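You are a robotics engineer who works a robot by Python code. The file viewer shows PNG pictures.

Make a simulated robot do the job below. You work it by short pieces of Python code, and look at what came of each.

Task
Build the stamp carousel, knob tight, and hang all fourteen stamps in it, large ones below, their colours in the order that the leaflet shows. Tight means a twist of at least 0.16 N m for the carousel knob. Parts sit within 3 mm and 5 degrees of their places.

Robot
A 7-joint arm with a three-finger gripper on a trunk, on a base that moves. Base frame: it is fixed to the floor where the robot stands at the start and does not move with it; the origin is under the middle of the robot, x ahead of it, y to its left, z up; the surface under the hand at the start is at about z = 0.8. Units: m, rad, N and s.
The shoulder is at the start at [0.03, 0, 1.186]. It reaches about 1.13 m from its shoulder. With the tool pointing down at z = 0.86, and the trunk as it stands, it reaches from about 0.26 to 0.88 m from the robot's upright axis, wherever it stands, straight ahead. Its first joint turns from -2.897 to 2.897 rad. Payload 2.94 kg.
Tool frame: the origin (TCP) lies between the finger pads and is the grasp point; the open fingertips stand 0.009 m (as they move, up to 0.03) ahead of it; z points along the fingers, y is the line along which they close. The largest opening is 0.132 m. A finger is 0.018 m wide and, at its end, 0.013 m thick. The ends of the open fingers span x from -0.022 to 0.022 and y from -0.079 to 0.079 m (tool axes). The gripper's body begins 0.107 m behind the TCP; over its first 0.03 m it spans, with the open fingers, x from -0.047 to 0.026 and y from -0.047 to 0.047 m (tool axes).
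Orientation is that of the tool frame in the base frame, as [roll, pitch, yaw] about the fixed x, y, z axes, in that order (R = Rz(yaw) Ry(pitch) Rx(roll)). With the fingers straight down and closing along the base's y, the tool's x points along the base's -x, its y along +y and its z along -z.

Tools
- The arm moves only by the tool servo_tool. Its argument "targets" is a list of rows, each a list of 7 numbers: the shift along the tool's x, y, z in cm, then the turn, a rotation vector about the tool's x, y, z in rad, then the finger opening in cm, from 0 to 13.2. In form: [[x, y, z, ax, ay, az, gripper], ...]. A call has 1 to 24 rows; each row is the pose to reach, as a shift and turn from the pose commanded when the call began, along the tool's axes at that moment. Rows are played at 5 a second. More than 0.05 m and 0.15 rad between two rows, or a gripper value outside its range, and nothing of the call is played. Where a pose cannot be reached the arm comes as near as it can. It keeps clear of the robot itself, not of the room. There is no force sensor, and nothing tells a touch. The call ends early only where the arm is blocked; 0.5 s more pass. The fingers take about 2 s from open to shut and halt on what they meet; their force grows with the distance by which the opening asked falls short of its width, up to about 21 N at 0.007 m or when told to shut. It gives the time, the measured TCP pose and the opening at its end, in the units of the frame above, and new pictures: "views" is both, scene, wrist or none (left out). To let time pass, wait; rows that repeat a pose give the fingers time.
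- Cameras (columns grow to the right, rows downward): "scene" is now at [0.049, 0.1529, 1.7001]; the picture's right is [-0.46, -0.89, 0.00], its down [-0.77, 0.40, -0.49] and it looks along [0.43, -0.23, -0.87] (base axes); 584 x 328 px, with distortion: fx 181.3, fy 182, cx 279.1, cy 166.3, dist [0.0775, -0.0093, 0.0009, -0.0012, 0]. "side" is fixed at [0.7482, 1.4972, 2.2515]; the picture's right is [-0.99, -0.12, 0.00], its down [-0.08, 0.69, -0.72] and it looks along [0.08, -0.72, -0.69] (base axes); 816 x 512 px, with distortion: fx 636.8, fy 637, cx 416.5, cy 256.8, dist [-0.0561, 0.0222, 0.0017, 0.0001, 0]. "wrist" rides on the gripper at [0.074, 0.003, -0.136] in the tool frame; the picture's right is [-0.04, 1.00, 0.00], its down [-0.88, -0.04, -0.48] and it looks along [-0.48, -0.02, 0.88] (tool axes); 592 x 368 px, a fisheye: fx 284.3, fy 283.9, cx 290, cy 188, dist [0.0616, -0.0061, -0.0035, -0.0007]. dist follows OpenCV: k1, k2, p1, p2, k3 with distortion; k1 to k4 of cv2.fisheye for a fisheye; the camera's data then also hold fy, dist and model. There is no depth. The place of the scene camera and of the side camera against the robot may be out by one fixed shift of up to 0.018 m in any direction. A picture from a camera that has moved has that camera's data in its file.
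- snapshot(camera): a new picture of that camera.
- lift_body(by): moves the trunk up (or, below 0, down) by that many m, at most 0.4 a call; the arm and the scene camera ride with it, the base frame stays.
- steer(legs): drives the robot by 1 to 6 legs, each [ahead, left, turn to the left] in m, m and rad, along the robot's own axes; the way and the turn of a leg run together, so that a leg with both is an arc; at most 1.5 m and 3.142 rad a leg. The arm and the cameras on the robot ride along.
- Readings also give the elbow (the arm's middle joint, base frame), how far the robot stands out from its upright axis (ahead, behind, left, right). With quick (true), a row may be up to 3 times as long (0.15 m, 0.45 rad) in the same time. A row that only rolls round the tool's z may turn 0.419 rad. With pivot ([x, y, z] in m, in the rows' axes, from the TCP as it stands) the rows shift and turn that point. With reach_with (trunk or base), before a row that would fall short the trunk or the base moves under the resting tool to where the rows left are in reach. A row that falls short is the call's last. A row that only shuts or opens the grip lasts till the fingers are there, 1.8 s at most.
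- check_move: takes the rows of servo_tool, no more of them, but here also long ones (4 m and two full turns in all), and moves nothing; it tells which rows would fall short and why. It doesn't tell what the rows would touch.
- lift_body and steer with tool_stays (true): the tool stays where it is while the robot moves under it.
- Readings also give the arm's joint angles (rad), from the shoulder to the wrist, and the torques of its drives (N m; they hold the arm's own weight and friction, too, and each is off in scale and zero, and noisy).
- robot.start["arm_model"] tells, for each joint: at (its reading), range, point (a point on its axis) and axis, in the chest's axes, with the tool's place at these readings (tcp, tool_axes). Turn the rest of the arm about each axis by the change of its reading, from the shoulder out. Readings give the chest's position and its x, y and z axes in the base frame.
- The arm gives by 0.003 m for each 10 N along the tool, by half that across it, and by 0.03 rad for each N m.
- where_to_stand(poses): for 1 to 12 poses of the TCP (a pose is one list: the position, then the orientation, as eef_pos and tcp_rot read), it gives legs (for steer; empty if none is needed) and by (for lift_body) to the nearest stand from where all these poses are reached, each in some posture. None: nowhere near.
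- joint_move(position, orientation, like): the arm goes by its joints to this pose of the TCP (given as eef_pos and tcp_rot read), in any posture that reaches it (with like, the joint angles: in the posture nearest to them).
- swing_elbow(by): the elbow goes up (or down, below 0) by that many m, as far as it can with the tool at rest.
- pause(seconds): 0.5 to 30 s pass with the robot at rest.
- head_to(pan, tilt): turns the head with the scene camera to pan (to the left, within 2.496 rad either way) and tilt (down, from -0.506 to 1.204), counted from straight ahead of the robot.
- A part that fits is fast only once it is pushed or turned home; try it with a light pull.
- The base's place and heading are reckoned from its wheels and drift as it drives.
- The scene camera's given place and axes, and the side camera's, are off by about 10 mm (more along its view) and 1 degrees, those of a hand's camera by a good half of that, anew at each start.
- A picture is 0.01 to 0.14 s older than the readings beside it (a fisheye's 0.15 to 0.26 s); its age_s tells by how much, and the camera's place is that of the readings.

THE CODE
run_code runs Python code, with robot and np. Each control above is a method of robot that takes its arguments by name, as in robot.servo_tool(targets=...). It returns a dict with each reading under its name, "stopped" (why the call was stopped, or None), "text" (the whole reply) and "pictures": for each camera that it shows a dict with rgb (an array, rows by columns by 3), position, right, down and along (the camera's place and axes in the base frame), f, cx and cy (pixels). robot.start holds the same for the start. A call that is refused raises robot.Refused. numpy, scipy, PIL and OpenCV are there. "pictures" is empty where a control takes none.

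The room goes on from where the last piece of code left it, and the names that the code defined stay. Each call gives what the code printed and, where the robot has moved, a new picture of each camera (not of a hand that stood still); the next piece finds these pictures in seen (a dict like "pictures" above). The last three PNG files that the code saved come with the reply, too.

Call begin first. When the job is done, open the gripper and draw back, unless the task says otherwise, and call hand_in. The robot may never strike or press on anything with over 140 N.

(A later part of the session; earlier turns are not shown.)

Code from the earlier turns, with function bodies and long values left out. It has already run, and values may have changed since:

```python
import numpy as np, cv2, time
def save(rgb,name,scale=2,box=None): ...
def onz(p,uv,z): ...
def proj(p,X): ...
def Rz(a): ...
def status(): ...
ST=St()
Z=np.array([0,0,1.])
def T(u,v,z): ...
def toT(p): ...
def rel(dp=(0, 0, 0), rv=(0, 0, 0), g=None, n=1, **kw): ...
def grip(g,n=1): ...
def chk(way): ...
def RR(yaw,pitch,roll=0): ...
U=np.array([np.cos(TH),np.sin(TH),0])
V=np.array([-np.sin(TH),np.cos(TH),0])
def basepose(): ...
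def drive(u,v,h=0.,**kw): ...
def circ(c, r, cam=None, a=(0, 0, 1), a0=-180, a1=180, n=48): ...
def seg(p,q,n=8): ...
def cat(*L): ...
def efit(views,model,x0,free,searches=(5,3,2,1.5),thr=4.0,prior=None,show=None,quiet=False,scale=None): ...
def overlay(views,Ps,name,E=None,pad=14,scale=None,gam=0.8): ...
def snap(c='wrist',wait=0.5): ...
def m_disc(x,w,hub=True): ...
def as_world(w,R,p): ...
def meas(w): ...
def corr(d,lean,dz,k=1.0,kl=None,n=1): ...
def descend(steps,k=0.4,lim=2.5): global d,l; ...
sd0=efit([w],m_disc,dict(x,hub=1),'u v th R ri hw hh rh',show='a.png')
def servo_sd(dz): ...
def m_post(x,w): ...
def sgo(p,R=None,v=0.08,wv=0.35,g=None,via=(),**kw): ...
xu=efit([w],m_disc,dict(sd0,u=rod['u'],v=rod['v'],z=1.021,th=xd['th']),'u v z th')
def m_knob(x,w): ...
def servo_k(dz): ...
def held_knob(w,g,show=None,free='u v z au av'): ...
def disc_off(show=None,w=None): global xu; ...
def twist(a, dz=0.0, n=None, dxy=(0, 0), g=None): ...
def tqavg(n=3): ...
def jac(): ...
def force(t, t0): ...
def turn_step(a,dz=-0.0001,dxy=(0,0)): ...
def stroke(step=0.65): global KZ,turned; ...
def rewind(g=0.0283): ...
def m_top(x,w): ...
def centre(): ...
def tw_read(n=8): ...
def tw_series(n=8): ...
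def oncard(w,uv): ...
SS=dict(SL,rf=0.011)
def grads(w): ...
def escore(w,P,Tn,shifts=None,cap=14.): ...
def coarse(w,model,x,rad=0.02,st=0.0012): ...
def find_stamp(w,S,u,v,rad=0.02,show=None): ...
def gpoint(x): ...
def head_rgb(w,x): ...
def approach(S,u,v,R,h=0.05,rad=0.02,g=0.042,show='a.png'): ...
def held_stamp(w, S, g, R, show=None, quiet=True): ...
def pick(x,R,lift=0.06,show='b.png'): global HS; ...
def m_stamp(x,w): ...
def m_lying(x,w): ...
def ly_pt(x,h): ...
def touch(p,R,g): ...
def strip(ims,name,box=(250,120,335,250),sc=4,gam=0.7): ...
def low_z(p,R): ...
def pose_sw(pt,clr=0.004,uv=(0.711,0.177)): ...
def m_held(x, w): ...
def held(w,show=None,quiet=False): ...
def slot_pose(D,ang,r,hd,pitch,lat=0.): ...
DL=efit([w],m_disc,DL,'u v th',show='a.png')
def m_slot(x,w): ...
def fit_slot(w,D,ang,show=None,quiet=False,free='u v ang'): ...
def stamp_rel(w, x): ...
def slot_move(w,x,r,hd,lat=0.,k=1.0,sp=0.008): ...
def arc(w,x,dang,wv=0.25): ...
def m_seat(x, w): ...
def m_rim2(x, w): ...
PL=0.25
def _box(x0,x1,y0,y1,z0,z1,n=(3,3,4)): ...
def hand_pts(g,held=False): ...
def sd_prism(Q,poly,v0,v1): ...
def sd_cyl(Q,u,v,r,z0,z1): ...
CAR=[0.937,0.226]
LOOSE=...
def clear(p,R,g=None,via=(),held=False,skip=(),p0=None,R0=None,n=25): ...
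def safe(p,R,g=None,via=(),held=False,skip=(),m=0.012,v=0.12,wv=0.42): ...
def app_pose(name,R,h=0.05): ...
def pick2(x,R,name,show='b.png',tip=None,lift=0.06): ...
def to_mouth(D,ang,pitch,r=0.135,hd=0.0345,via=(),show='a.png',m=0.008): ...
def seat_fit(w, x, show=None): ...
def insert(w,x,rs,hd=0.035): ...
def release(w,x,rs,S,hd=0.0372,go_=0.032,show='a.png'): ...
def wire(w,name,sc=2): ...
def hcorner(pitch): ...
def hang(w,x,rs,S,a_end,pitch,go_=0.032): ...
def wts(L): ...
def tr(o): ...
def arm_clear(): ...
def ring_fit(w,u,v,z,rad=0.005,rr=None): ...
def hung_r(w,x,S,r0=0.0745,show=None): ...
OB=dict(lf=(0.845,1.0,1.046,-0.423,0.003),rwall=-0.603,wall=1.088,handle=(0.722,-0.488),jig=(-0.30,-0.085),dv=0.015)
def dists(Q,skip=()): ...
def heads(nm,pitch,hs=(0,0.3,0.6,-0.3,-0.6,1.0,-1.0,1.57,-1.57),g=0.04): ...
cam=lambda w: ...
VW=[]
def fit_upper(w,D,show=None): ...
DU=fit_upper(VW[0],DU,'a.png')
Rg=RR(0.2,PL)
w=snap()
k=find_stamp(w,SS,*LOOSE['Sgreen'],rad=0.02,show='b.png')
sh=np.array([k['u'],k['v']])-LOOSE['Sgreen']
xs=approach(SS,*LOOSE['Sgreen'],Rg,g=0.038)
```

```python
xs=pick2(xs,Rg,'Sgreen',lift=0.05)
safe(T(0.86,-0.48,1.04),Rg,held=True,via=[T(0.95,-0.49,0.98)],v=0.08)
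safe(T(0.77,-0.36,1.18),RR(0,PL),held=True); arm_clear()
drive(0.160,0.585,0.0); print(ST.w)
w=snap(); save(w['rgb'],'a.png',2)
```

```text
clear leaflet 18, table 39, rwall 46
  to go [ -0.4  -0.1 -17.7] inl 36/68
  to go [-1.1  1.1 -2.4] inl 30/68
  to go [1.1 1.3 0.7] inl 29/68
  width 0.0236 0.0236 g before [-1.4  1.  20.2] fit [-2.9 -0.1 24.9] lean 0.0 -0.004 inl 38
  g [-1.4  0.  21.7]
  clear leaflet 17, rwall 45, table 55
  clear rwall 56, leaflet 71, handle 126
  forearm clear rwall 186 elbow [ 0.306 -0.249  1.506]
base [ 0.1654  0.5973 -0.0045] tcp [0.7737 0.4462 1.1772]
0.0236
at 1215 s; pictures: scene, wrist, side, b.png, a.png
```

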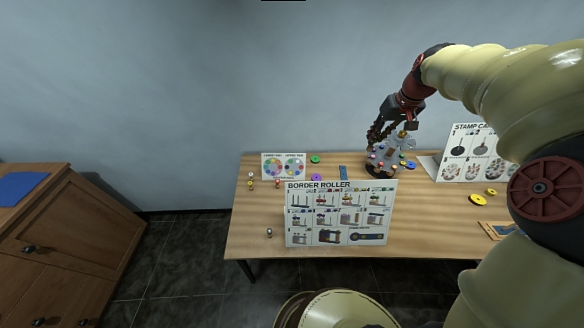

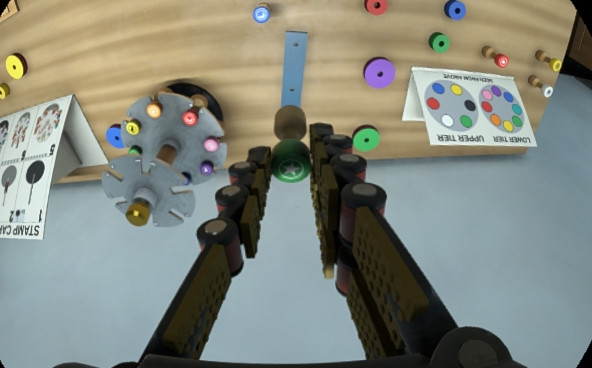

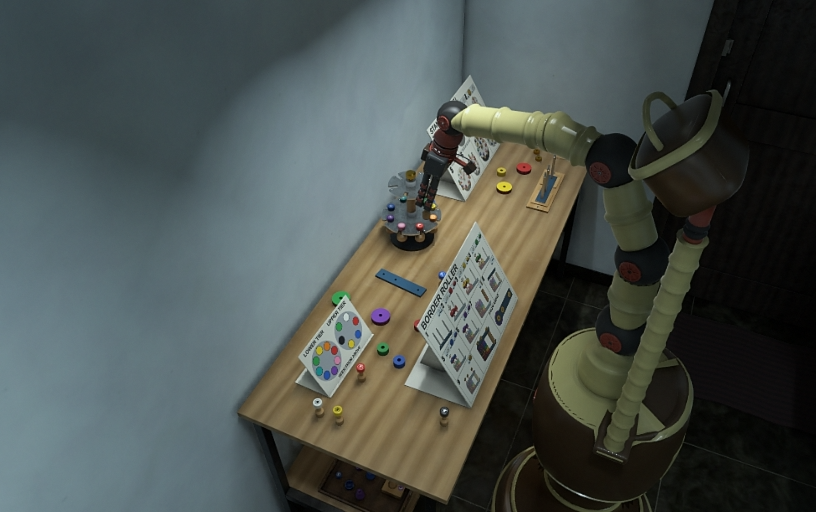

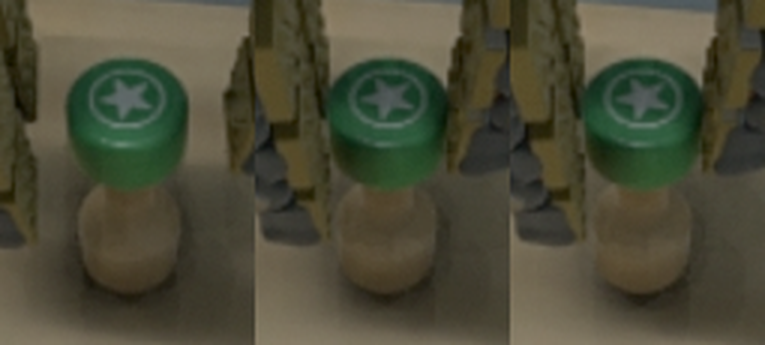

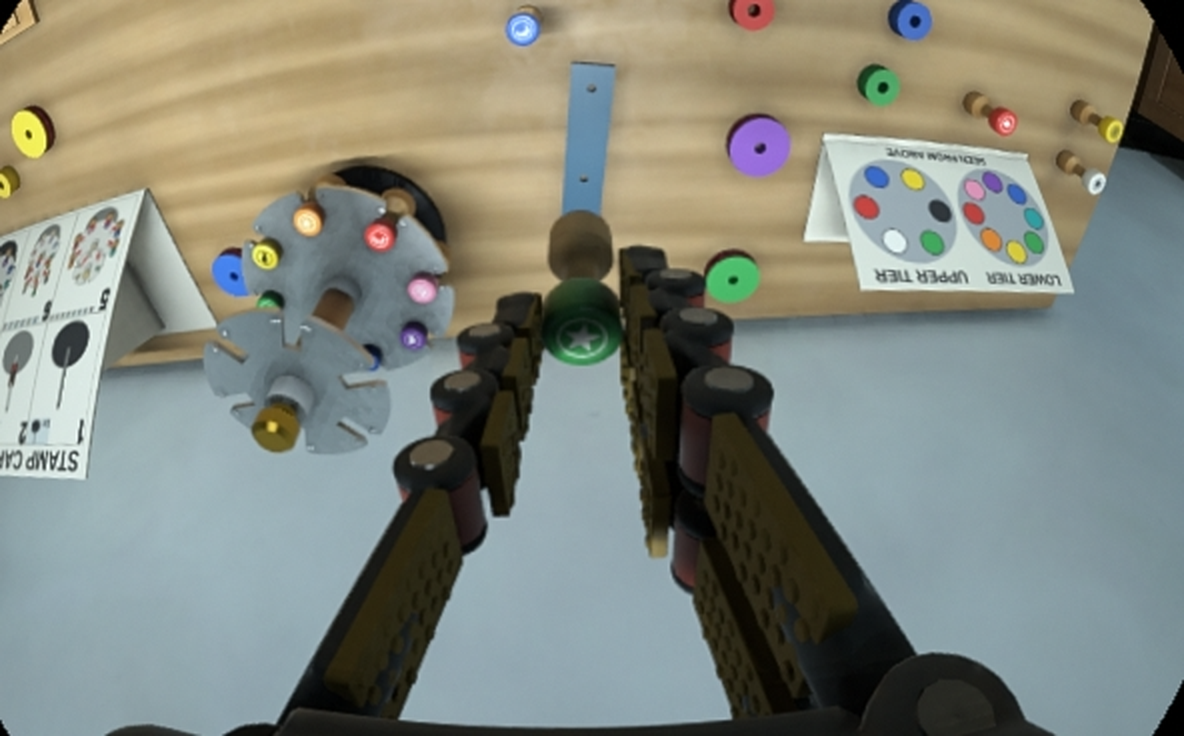

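```python
wS=w
for nm in ('Sred','Syellow','Swhite','Sblue'):
    k=find_stamp(wS,SS,*LOOSE[nm],rad=0.025); print(nm,np.round(LOOSE[nm],4),round(k['u'],4),round(k['v'],4),k['_n'],k['_N'])
    if k['_n']>38: LOOSE[nm]=(k['u'],k['v'])
c=coarse(wS,m_disc,dict(DU,u=0.937,v=0.226),0.02)[0]
DU=efit([wS],m_disc,c,'u v th',searches=(3,2,1.5),show='b.png'); print(np.degrees(DU['th']*100)%60+120)
CAR[:]=[DU['u'],DU['v']]; DL.update(u=DU['u'],v=DU['v'])
OB.update(lf=(0.84,1.0,1.045,-0.44,-0.012),rwall=-0.62,wall=1.072,dv=0.0)
a_=(DU['th']*100)%(np.pi/3)+2*np.pi/3
safe(T(0.78,0.29,1.12),RR(a_-np.pi,PL),held=True)
w,x=to_mouth(DU,a_,PL,r=0.112,hd=0.035); arm_clear()
```

```text
Sred [0.8163 0.8074] 0.8021 0.8184 63 68
Syellow [0.8024 0.9485] 0.7902 0.9598 64 68
Swhite [0.8604 0.9507] 0.8478 0.9622 60 68
Sblue [0.7502 0.3982] 0.7485 0.4055 38 68
u=931.2(0.1) v=234.6(0.1) th=6.7(0.0) | inl 106/126 med 0.27
158.55384936780123
  clear upper 66, border 93, knob 116
  clear upper 18, knob 71, lower 73
u=935.0(1.7) v=234.2(0.7) z=1019.9(1.4) ang=27.7(0.0) | inl 29/34 med 0.14
  rel [116.6   2.5  36.2] ang 158.7
  forearm clear border 216 elbow [0.401 0.485 1.451]
at 1219 s; pictures: scene, wrist, side, b.png, a.png
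```

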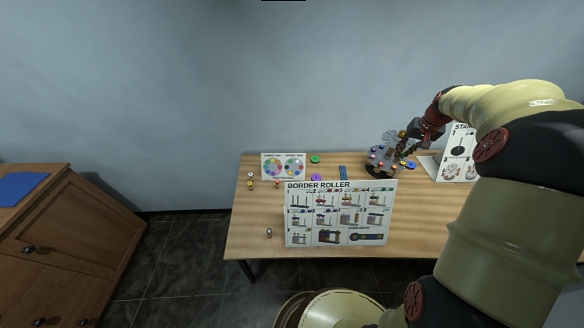

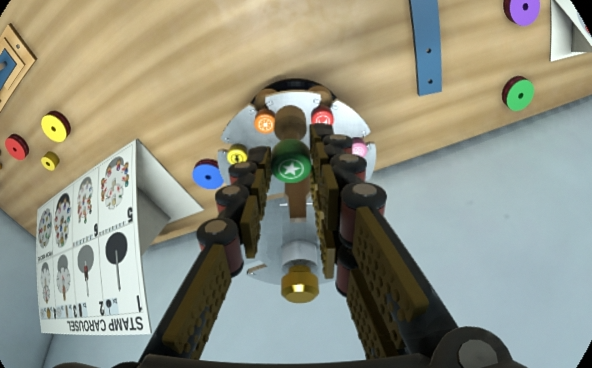

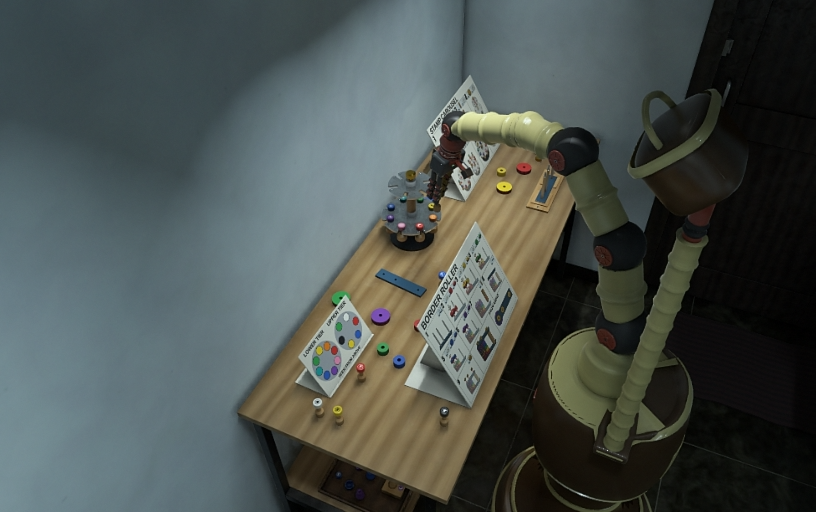

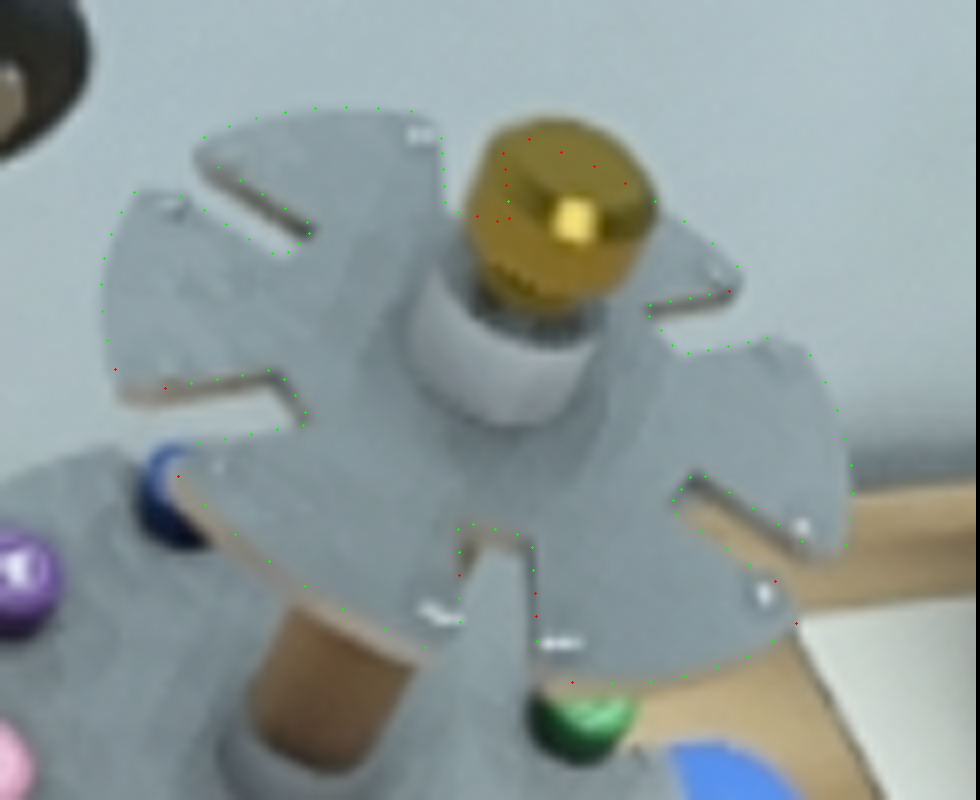

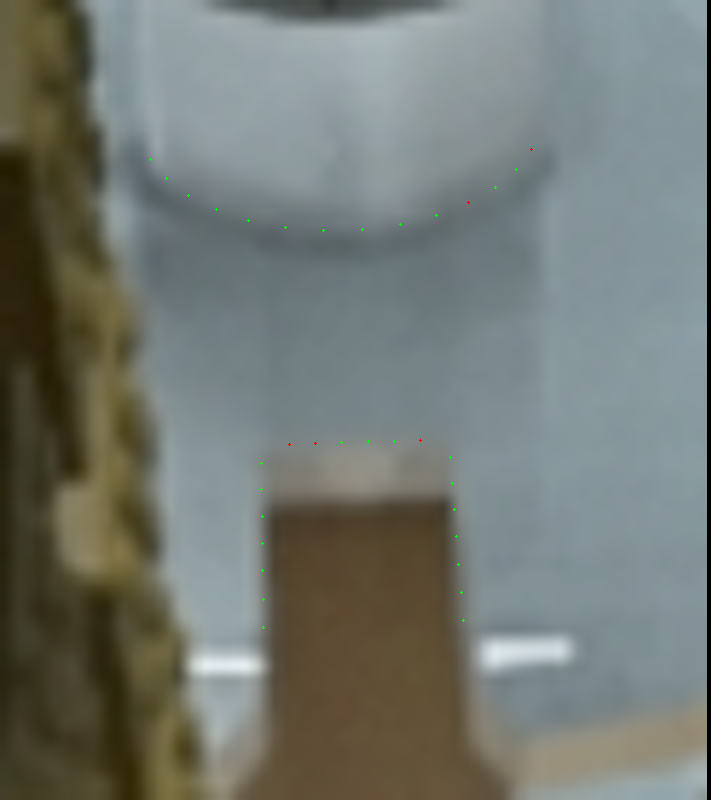

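```python
def m_slot_lo(x,w):
    cam=w['position']; c=T(x['u'],x['v'],x['z']); t=x['ang']*100; er=U*np.cos(t)+V*np.sin(t); et=np.cross(Z,er); L=[]
    for s in (1,-1): L.append(seg(c+er*(x['ri']+0.006)+s*et*x['hw'],c+er*(x['ri']+0.019)+s*et*x['hw'],7))
    L.append(seg(c+er*x['ri']+et*x['hw']*0.7-Z*x['t'],c+er*x['ri']-et*x['hw']*0.7-Z*x['t'],6))
    return cat(*L)
def m_knob(x,w):
    cam=w['position']; c=T(x['u'],x['v'],x['z']); d=cam-c; b=np.arctan2(d@V,d@U); al=np.arccos(x['kr']/np.hypot(d@U,d@V)); L=[]
    for s in (1,-1):
        e=U*np.cos(b+s*al)+V*np.sin(b+s*al); L.append(seg(c+e*x['kr']+Z*(x['k0']+0.002),c+e*x['kr']+Z*(x['k1']-0.002),5))
    L.append(circ(c+Z*x['k0'],x['kr'],cam,Z,-70,70,10)); L.append(circ(c+Z*x['k2'],x['kr2'],cam,Z,130,230,8))
    return cat(*L)
x0=dict(DU,ang=x['ang'],z=1.0207)
x1=efit([w],m_slot_lo,x0,'u v',searches=(5,3,2,1.5),show='a.png'); print(stamp_rel(w,x1)*1e3)
kn=dict(x1,kr=0.0125,k0=0.029,k1=0.042,k2=0.046,kr2=0.0105)
overlay([w],[np.vstack([m_knob(kn,w)[0],m_slot(x1,w)[0]])],'b.png')
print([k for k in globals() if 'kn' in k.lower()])
```

```text
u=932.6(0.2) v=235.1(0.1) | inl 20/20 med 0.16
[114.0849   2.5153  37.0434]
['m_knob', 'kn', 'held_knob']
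at 1219 s; pictures: a.png, b.png
```

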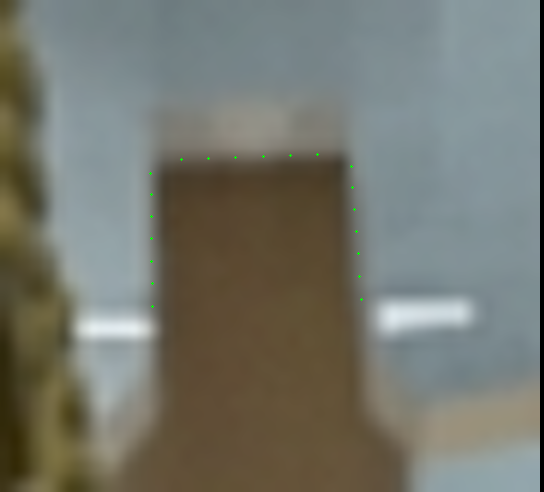

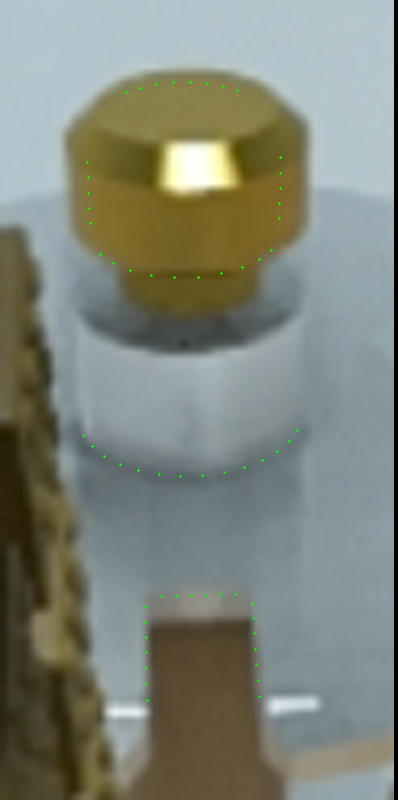

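```python
kn=dict(x1,kr=0.0155,k0=0.0315,k1=0.042,k2=0.047,kr2=0.012)
kn=efit([w],m_knob,kn,'kr k0 k2',searches=(4,3,2,1.5),show='a.png')
KN={k:kn[k] for k in ('kr','k0','k1','k2','kr2')}
print(efit([w],m_knob,kn,'u v',searches=(2,1.5))['u'])
def m_up(x,w): return cat(m_slot_lo(x,w),m_knob(x,w))
DU.update(KN); x=dict(x1,**KN)
slot_move(w,x,0.094,0.0355)
w=snap(); xa=efit([w],m_slot_lo,x,'u v',searches=(5,3,2,1.5)); print(stamp_rel(w,xa)*1e3)
xb=efit([w],m_knob,x,'u v',searches=(5,3,2,1.5)); print(stamp_rel(w,xb)*1e3)
xc=efit([w],m_up,xa,'u v z ang',searches=(3,2,1.5),prior={'z':0.003},show='b.png'); print(stamp_rel(w,xc)*1e3,hcorner(PL))
```

```text
kr=16.1(0.1) k0=31.8(0.2) k2=47.2(0.1) | inl 21/28 med 0.20
u=932.6(0.2) v=234.9(0.2) | inl 22/28 med 0.21
0.9326108330358829
u=931.8(0.1) v=235.3(0.1) | inl 19/20 med 0.14
[92.9082  0.4145 36.2067]
u=931.8(0.2) v=235.1(0.2) | inl 22/28 med 0.20
[92.9502  0.1382 36.2067]
u=931.9(0.3) v=235.0(0.2) z=1020.6(0.3) ang=27.6(0.0) | inl 42/48 med 0.17
[93.0565  0.6437 36.1091] 0.040136370556927446
at 1221 s; pictures: scene, wrist, side, a.png, b.png
```

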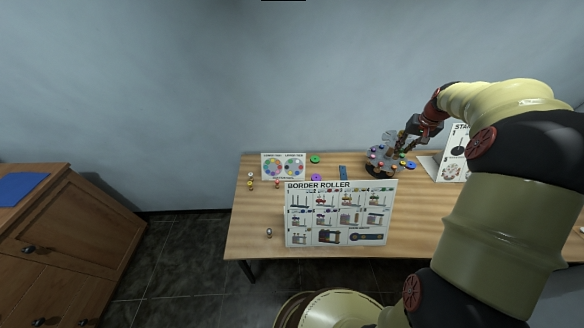

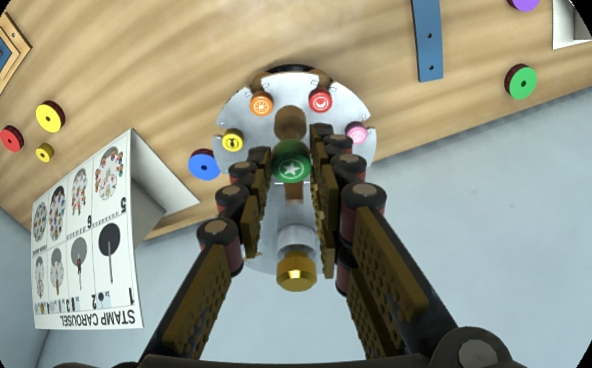

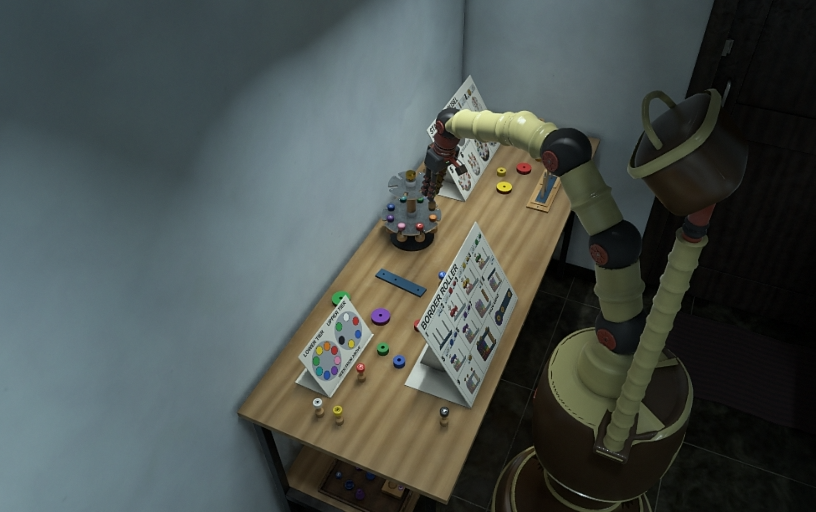

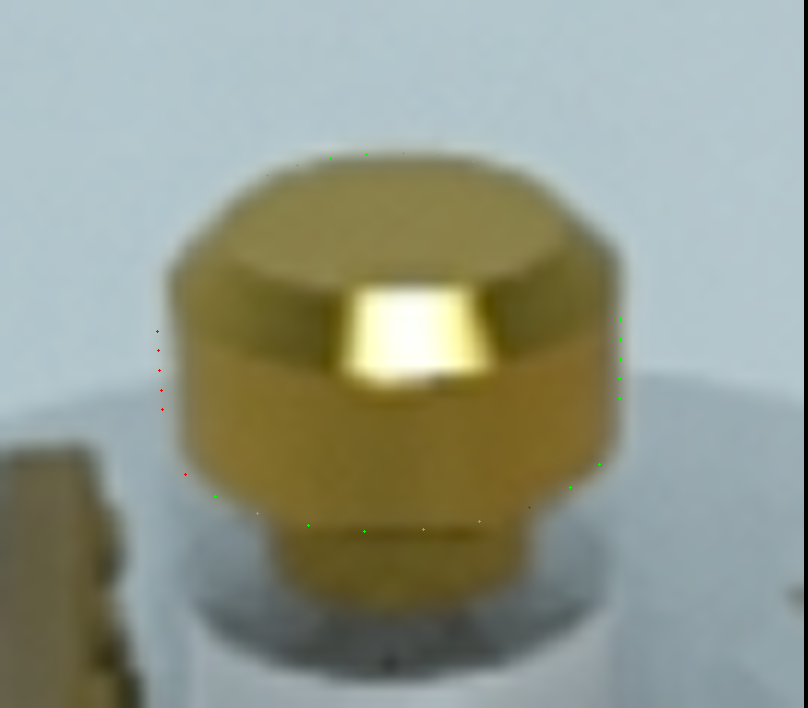

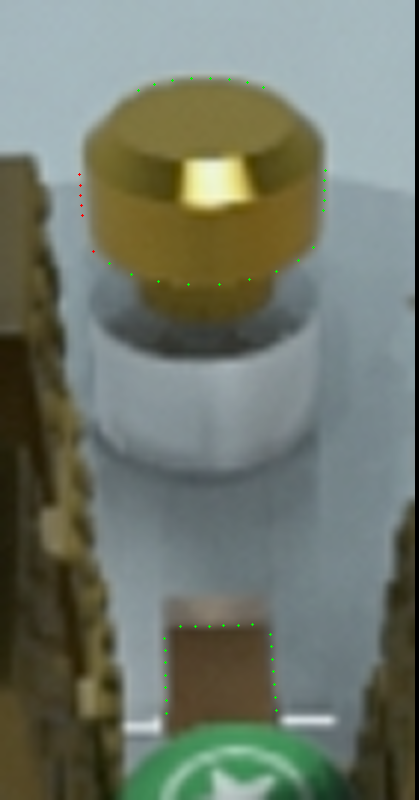

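```python
xc=efit([w],m_up,dict(xc,kr=0.0153,z=1.0207),'u v ang kr k0 k2',searches=(3,2,1.5)); print(stamp_rel(w,xc)*1e3)
KN={k:xc[k] for k in ('kr','k0','k1','k2','kr2')}; DU.update(KN); x=xc
RU=0.0484
slot_move(w,x,RU+0.003,0.0355,sp=0.005)
w=snap(); xb=efit([w],m_knob,x,'u v',searches=(5,3,2,1.5)); print(stamp_rel(w,xb)*1e3,ST.w)
def m_rimk(x,w):
    cam=w['position']; c=T(x['u'],x['v'],x['z']); t=x['ang']*100; N=x['N']; L=[m_knob(x,w)]
    d=(x['hw']+0.008)/x['R']
    for s in (1,-1):
        tt=t+s*np.linspace(d,0.6,7); E=np.cos(tt)[:,None]*U+np.sin(tt)[:,None]*V
        L.append((c+x['R']*E,np.cross(Z,E))); L.append((c+x['R']*E-Z*x['t'],np.cross(Z,E)))
    return cat(*L)
xc=efit([w],m_rimk,xb,'u v z',searches=(2,1.5),prior={'z':0.002},show='a.png'); print(stamp_rel(w,xc)*1e3)
```

```text
u=931.6(0.1) v=234.8(0.1) ang=27.6(0.0) kr=15.6(0.1) k0=31.4(0.2) k2=47.2(0.1) | inl 47/48 med 0.10
[92.9001  0.8925 36.2067]
u=933.8(0.1) v=233.6(0.1) | inl 22/28 med 0.12
[50.5074 -0.6882 33.5231] 0.0236
u=934.5(0.1) v=233.4(0.1) z=1020.2(0.2) | inl 42/56 med 0.19
[51.2079 -0.6554 33.0643]
at 1224 s; pictures: scene, wrist, side, a.png
```

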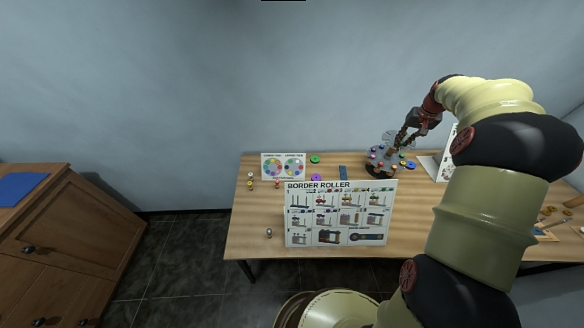

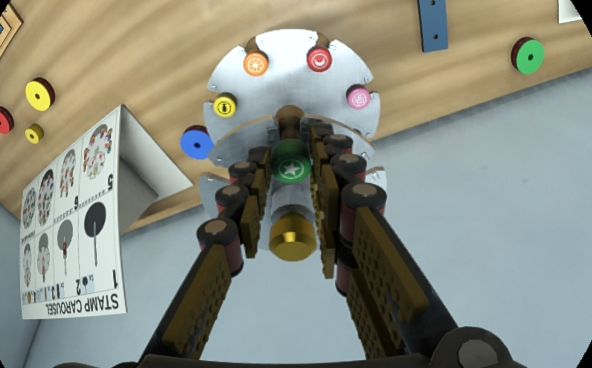

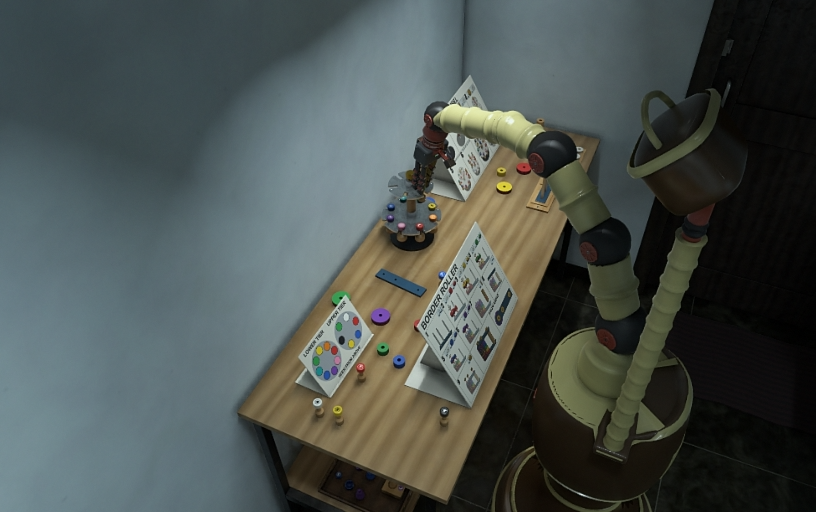

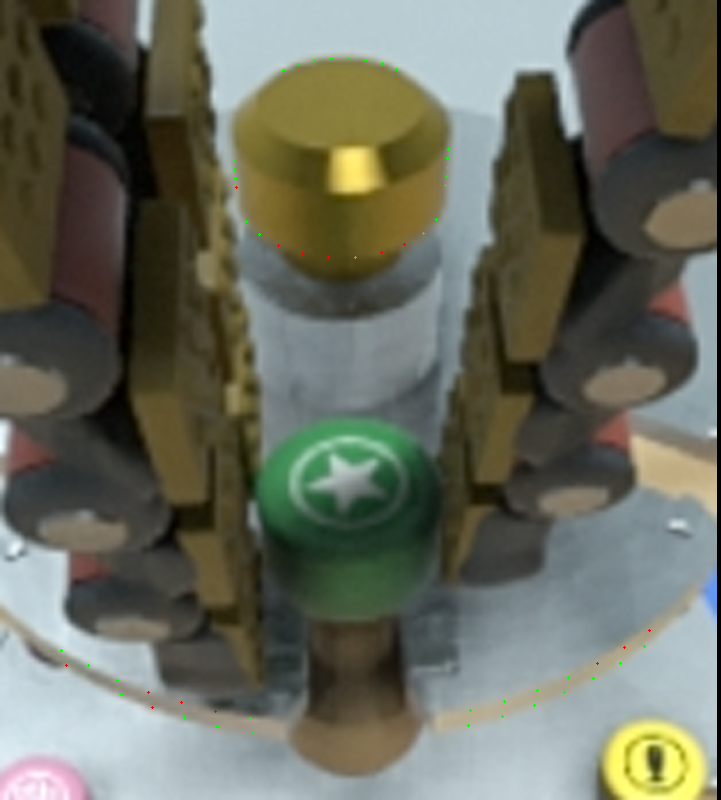

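```python
def axis_u(w,x,show=None):
    xb=efit([w],m_knob,x,'u v',searches=(5,3,2,1.5),quiet=True)
    if xb['_n']<14: xb=efit([w],m_knob,coarse(w,m_knob,x,0.006,0.001)[0],'u v',searches=(2,1.5),quiet=True)
    return efit([w],m_rimk,xb,'u v z',searches=(2,1.5),prior={'z':0.002},quiet=True,show=show)
def seat_u(w,x,show=None):
    k=axis_u(w,x,show)
    print('  seat',(stamp_rel(w,k)*1e3).round(1),'inl %d/%d'%(k['_n'],k['_N']),'disc %.1f %.1f %.1f'%(k['u']*1e3,k['v']*1e3,k['z']*1e3),'w',ST.w)
    if abs(ST.w-HS['w'])>0.0006: raise RuntimeError('grip changed')
    if k['_n']<25: raise RuntimeError('poor fit')
    return k
HTOP=0.0608
def hung_u(w,x,show=None):
    xd=axis_u(w,x); t=xd['ang']*100
    c,rr,sc=ring_fit(w,xd['u']+RU*np.cos(t),xd['v']+RU*np.sin(t),xd['z']-SS['hh0']+HTOP)
    s=dict(SS,u=c[0],v=c[1],z=xd['z']-SS['hh0'],foot=0); d=c-[xd['u'],xd['v']]
    if show: overlay([w],[np.vstack([m_stamp(s,w)[0],m_rimk(xd,w)[0]])],show)
    print('  hung r %.1f ang %.1f  disc %.1f %.1f %.1f inl %d/%d score %.0f'%(np.linalg.norm(d)*1e3,np.degrees(np.arctan2(d[1],d[0]))%360,xd['u']*1e3,xd['v']*1e3,xd['z']*1e3,xd['_n'],xd['_N'],sc))
    return np.arctan2(d[1],d[0])%(2*np.pi)
def release_u(w,x,pitch=PL,go_=0.029,show='a.png'):
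    hd=hcorner(pitch)-0.0024
    for it in range(4):
        s=stamp_rel(w,x)
        if abs(s[0]-RU)<0.0009 and abs(s[2]-hd)<0.0014: break
        slot_move(w,x,RU,hd,lat=s[1],k=0.75,sp=0.003); w=snap(); x=seat_u(w,x)
    if abs(stamp_rel(w,x)[0]-RU)>0.002: raise RuntimeError('radius')
    grip(go_,2); wb=snap()
    t=x['ang']*100; er=U*np.cos(t)+V*np.sin(t)
    rel(-ST.R[:,2]*0.028+er*0.003,n=5); wc=snap()
    hung_u(wb,x); a=hung_u(wc,x,show=show)
    rel(er*0.02+Z*0.03,g=0.04,n=4)
    return a
def red_low(w,a0):
    best=None
    for da in np.radians(np.arange(-70,71,3.5)):
        P=T(CAR[0]+0.075*np.cos(a0+da),CAR[1]+0.075*np.sin(a0+da),0.912); q=proj(w,P[None])[0]
        if not(4<q[0]<587 and 4<q[1]<363): continue
        c=w['rgb'][int(q[1])-6:int(q[1])+7,int(q[0])-6:int(q[0])+7].astype(float); s=np.mean(c[...,0]-c[...,1]-1.0*np.abs(c[...,1]-c[...,2]))
        if best is None or s>best[0]: best=(s,a0+da)
    c,rr,sc=ring_fit(w,CAR[0]+0.075*np.cos(best[1]),CAR[1]+0.075*np.sin(best[1]),0.897-0.0463+HTOP,rad=0.007)
    d=c-CAR; a=np.arctan2(d[1],d[0])%(2*np.pi); print('  lower red at %.1f deg r %.1f (%.0f, %.0f)'%(np.degrees(a),np.linalg.norm(d)*1e3,best[0],sc)); return a
x=xc; CAR[:]=[0.933,0.234]; red_low(w,np.radians(136))
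x=arc(w,x,np.radians(128)-x['ang']*100); w=snap(); x=seat_u(w,x,'b.png'); red_low(w,np.radians(125))
au={}; au['green']=release_u(w,x); arm_clear()
```

```text
lower red at 135.4 deg r 74.3 (87, 67)
  seat [51.9 -0.5 32.9] inl 42/56 disc 933.8 232.5 1019.9 w 0.0236
  lower red at 136.0 deg r 74.9 (84, 57)
  seat [48.8 -1.1 36.9] inl 44/56 disc 933.2 233.0 1021.3 w 0.0236
  hung r 50.0 ang 128.5  disc 932.9 233.3 1021.3 inl 42/56 score 64
  hung r 50.1 ang 128.4  disc 933.0 232.9 1020.2 inl 51/56 score 71
  forearm clear wall 177 elbow [0.448 0.501 1.433]
at 1233 s; pictures: scene, wrist, side, b.png, a.png
```

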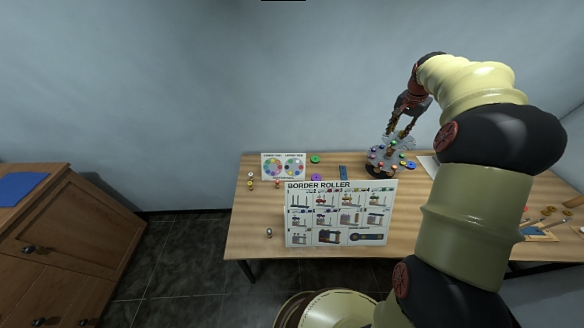

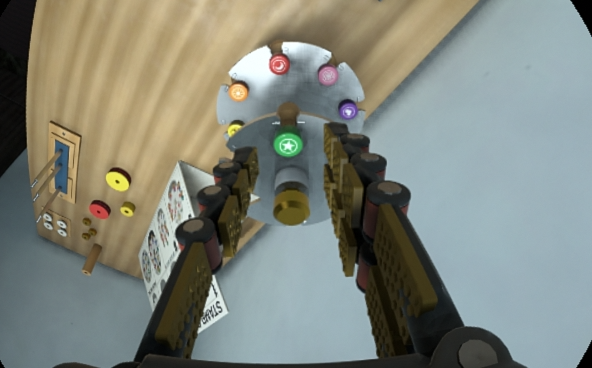

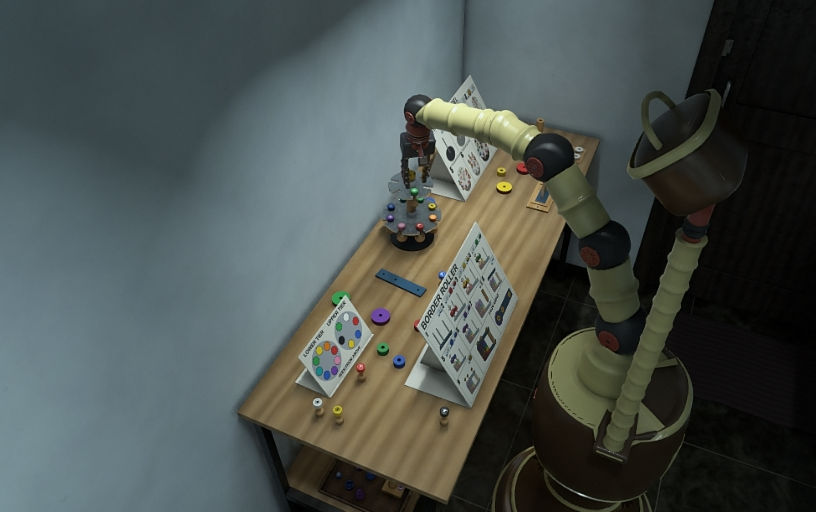

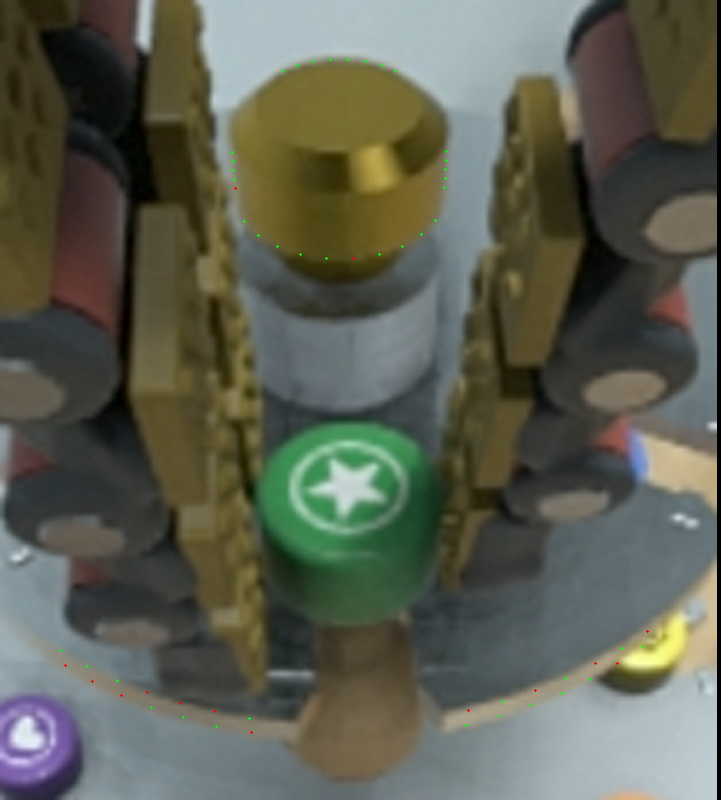

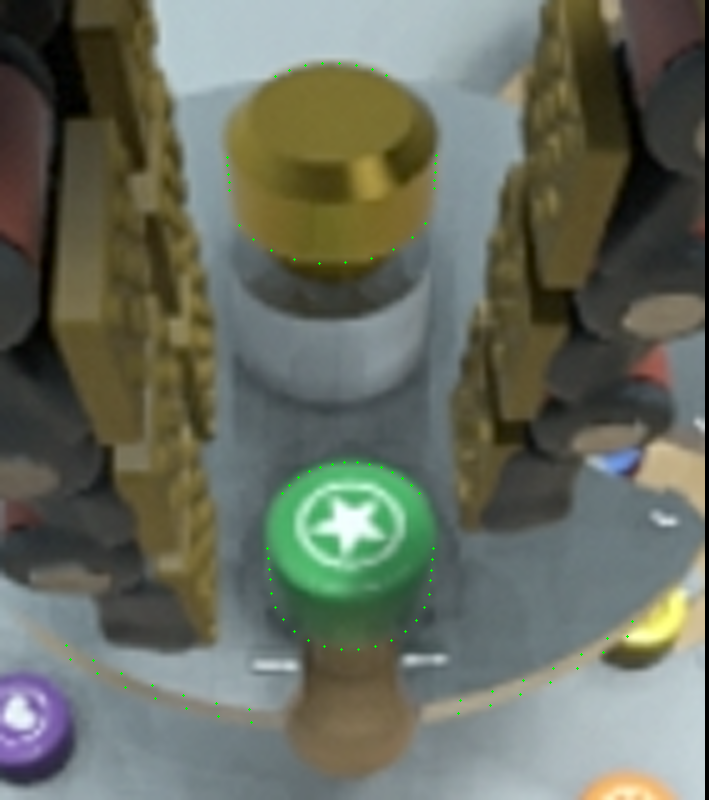

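```python
old=np.array([(0.8163,0.8074),(0.8024,0.9485),(0.8604,0.9507),(0.937,0.2232)]); new=np.array([LOOSE['Sred'],LOOSE['Syellow'],LOOSE['Swhite'],CAR])
A,B=old-old.mean(0),new-new.mean(0); th_=np.arctan2((A[:,0]*B[:,1]-A[:,1]*B[:,0]).sum(),(A*B).sum()); M2=Rz(th_)[:2,:2]; t2=new.mean(0)-M2@old.mean(0)
print(th_,t2,(old@M2.T+t2-new)*1e3)
LOOSE['Sblack']=tuple(M2@np.array([0.55,0.863])+t2); LOOSE['Sblue']=tuple(M2@np.array([0.7502,0.3982])+t2); print(LOOSE)
_d2=dists
def dists(Q,skip=()):
    Qo=np.c_[(Q[:,:2]-t2)@M2,Q[:,2]]; fixed=('leaflet','card','jig','wall','rwall','handle','spacer','border')
    D={k:d for k,d in _d2(Q,skip).items() if k not in fixed}; D.update({k:d for k,d in _d2(Qo,skip).items() if k in fixed}); return D
Rb=RR(-0.6,PL)
safe(T(0.80,0.40,1.18),Rb,via=[T(0.85,0.32,1.17)])
safe(T(0.56,0.89,1.16),Rb,via=[T(0.7,0.72,1.19)])
safe(T(0.535,0.885,1.0),Rb); w=snap()
k=find_stamp(w,SS,*LOOSE['Sblack'],rad=0.03,show='b.png'); print(k['u'],k['v'],k['_n']); arm_clear(); status()
```

```text
0.011803125913318994 [-0.002   0.0011] [[ 2.5428 -0.2897]
 [-1.0419 -0.795 ]
 [-0.7627 -0.2681]
 [-0.7381  1.3528]]
{'Sblue': (np.float64(0.7434093883940214), np.float64(0.40813585128123187)), 'Sred': (np.float64(0.8021322748443138), np.float64(0.8183772634023918)), 'Syellow': (np.float64(0.7901525823966014), np.float64(0.9598086252599326)), 'Swhite': (np.float64(0.8478433552290026), np.float64(0.9621661106579789)), 'Sblack': (np.float64(0.5377373679976287), np.float64(0.8705405441921774))}
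  clear knob 48, upper 50, border 138
  clear border 80, upper 166, knob 191
  clear border 86, Sblack 107, table 166
0.5429246336398906 0.8465139469969221 48
  forearm clear border 238 elbow [0.251 0.662 1.498]
t 1243.2 p [0.7827 0.6758 1.0008] err mm [ 1.5281 -1.858   0.8   ] rot err [-0.0006 -0.0024 -0.0017] w 0.0402 
 q [-0.852, -0.161, 0.555, 1.874, -0.33, 0.864, 1.663] tq [1.82, -15.9, -20.32, -13.11, -0.47, 0.04, -0.04] 
 base [0.3409, 0.5172, -0.317] trunk [-0.149, 0.391] elbow [0.4425, 0.5529, 1.4978]
at 1243 s; pictures: scene, wrist, side, b.png
```

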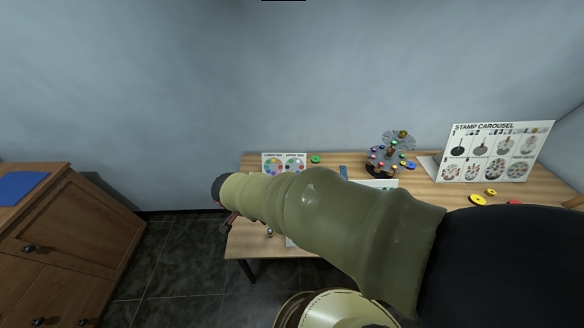

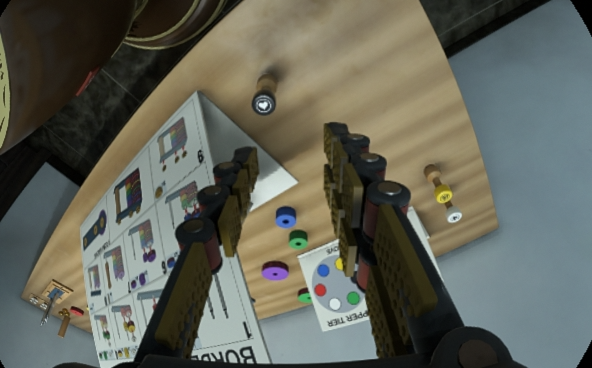

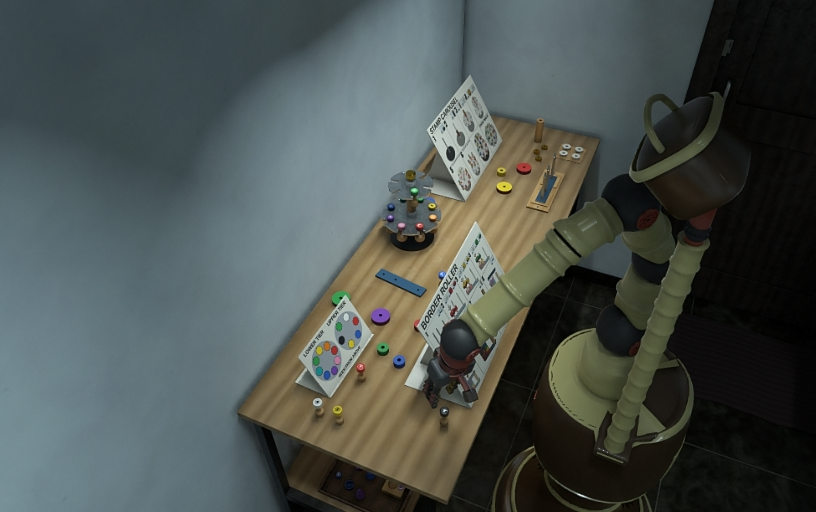

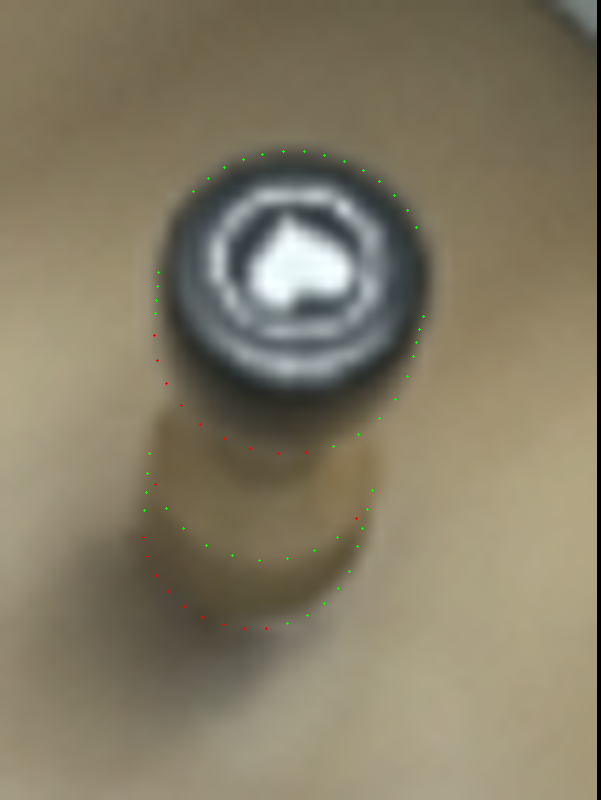

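```python
LOOSE['Sblack']=(k['u'],k['v'])
q=toT(onz(w,(197,90),0.8005)); print('corner',q,'model',M2@np.array([0.516,0.782])+t2, toT(onz(w,(297,182),0.8005)))
heads('Sblack',PL,(0,-0.6,-1.0,-1.4),g=0.038)
```

```text
corner [0.4972 0.7755 0.8005] model [0.5047 0.7891] [0.6882 0.7818 0.8005]
Sblack 0 [('border', 17), ('Syellow', 225), ('Sred', 228)]
Sblack -0.6 [('border', 22), ('Sred', 213), ('Syellow', 217)]
Sblack -1.0 [('border', 30), ('Sred', 207), ('Syellow', 218)]
Sblack -1.4 [('border', 37), ('Sred', 206), ('Syellow', 215)]
at 1243 s; pictures: none, as the robot has not moved
```

```python
Rb=RR(-0.9,PL)
safe(app_pose('Sblack',Rb,0.05),Rb,g=0.04); arm_clear()
xs=approach(SS,*LOOSE['Sblack'],Rb,g=0.04,show='c.png')
xs=pick2(xs,Rb,'Sblack',lift=0.06)
safe(T(0.55,0.87,1.19),Rb,held=True)
safe(T(0.78,0.36,1.19),RR(0,PL),held=True,via=[T(0.70,0.70,1.19)])
def to_mouth_u(ang,pitch=PL,r=0.112,show='a.png'):
    p,R=slot_pose(DU,ang,r,0.0355,pitch)
    safe(p,R,via=[p+Z*0.05+(U*np.cos(ang)+V*np.sin(ang))*0.02],held=True,m=0.008)
    w=snap(); x=dict(DU,ang=ang/100)
    x=efit([w],m_knob,coarse(w,m_knob,x,0.008,0.001)[0],'u v',searches=(3,2,1.5),quiet=True); best=None
    for da in (0,-0.05,0.05,-0.1,0.1):
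        k=efit([w],m_slot_lo,dict(x,ang=(ang+da)/100),'ang',searches=(3,2),quiet=True)
        if best is None or k['_n']>best['_n']: best=k
    x=efit([w],m_up,best,'u v z ang',searches=(3,2,1.5),prior={'z':0.003},show=show)
    print('  rel',(stamp_rel(w,x)*1e3).round(1),'ang %.1f'%np.degrees(x['ang']*100))
    if x['_n']<34: raise RuntimeError('poor fit')
    return w,x
DU.update(u=0.933,v=0.2335,z=1.0207)
w,x=to_mouth_u(au['green']+np.pi/3)
```

```text
clear Sblack 31, border 41, table 89
  forearm clear border 175 elbow [0.286 0.688 1.478]
stamp at 543.7 845.8 inl 51/68 foot r 11.7 rgb [46. 42. 31.]
  clear border 26, table 39, Sred 207
  to go [  0.9  -0.8 -17.7] inl 37/68
  to go [-1.7  0.6  0.7] inl 35/68
  to go [-0.4  1.   1.7] inl 37/68
  to go [ 1.3 -0.6 -1.5] inl 39/68
  width 0.0237 0.0237 g before [-0.9  0.6 22.2] fit [-2.5  0.2 25. ] lean 0.042 -0.027 inl 40
  g [-1.6  0.3 22.9]
  clear border 41, table 63, Sred 221
  clear border 47, upper 130, knob 165
  clear upper 18, knob 71, lower 72
u=932.5(0.4) v=234.1(0.1) z=1020.1(0.3) ang=32.8(0.0) | inl 48/48 med 0.11
  rel [113.2   1.8  35.9] ang 188.0
at 1267 s; pictures: scene, wrist, side, c.png, b.png, a.png
```

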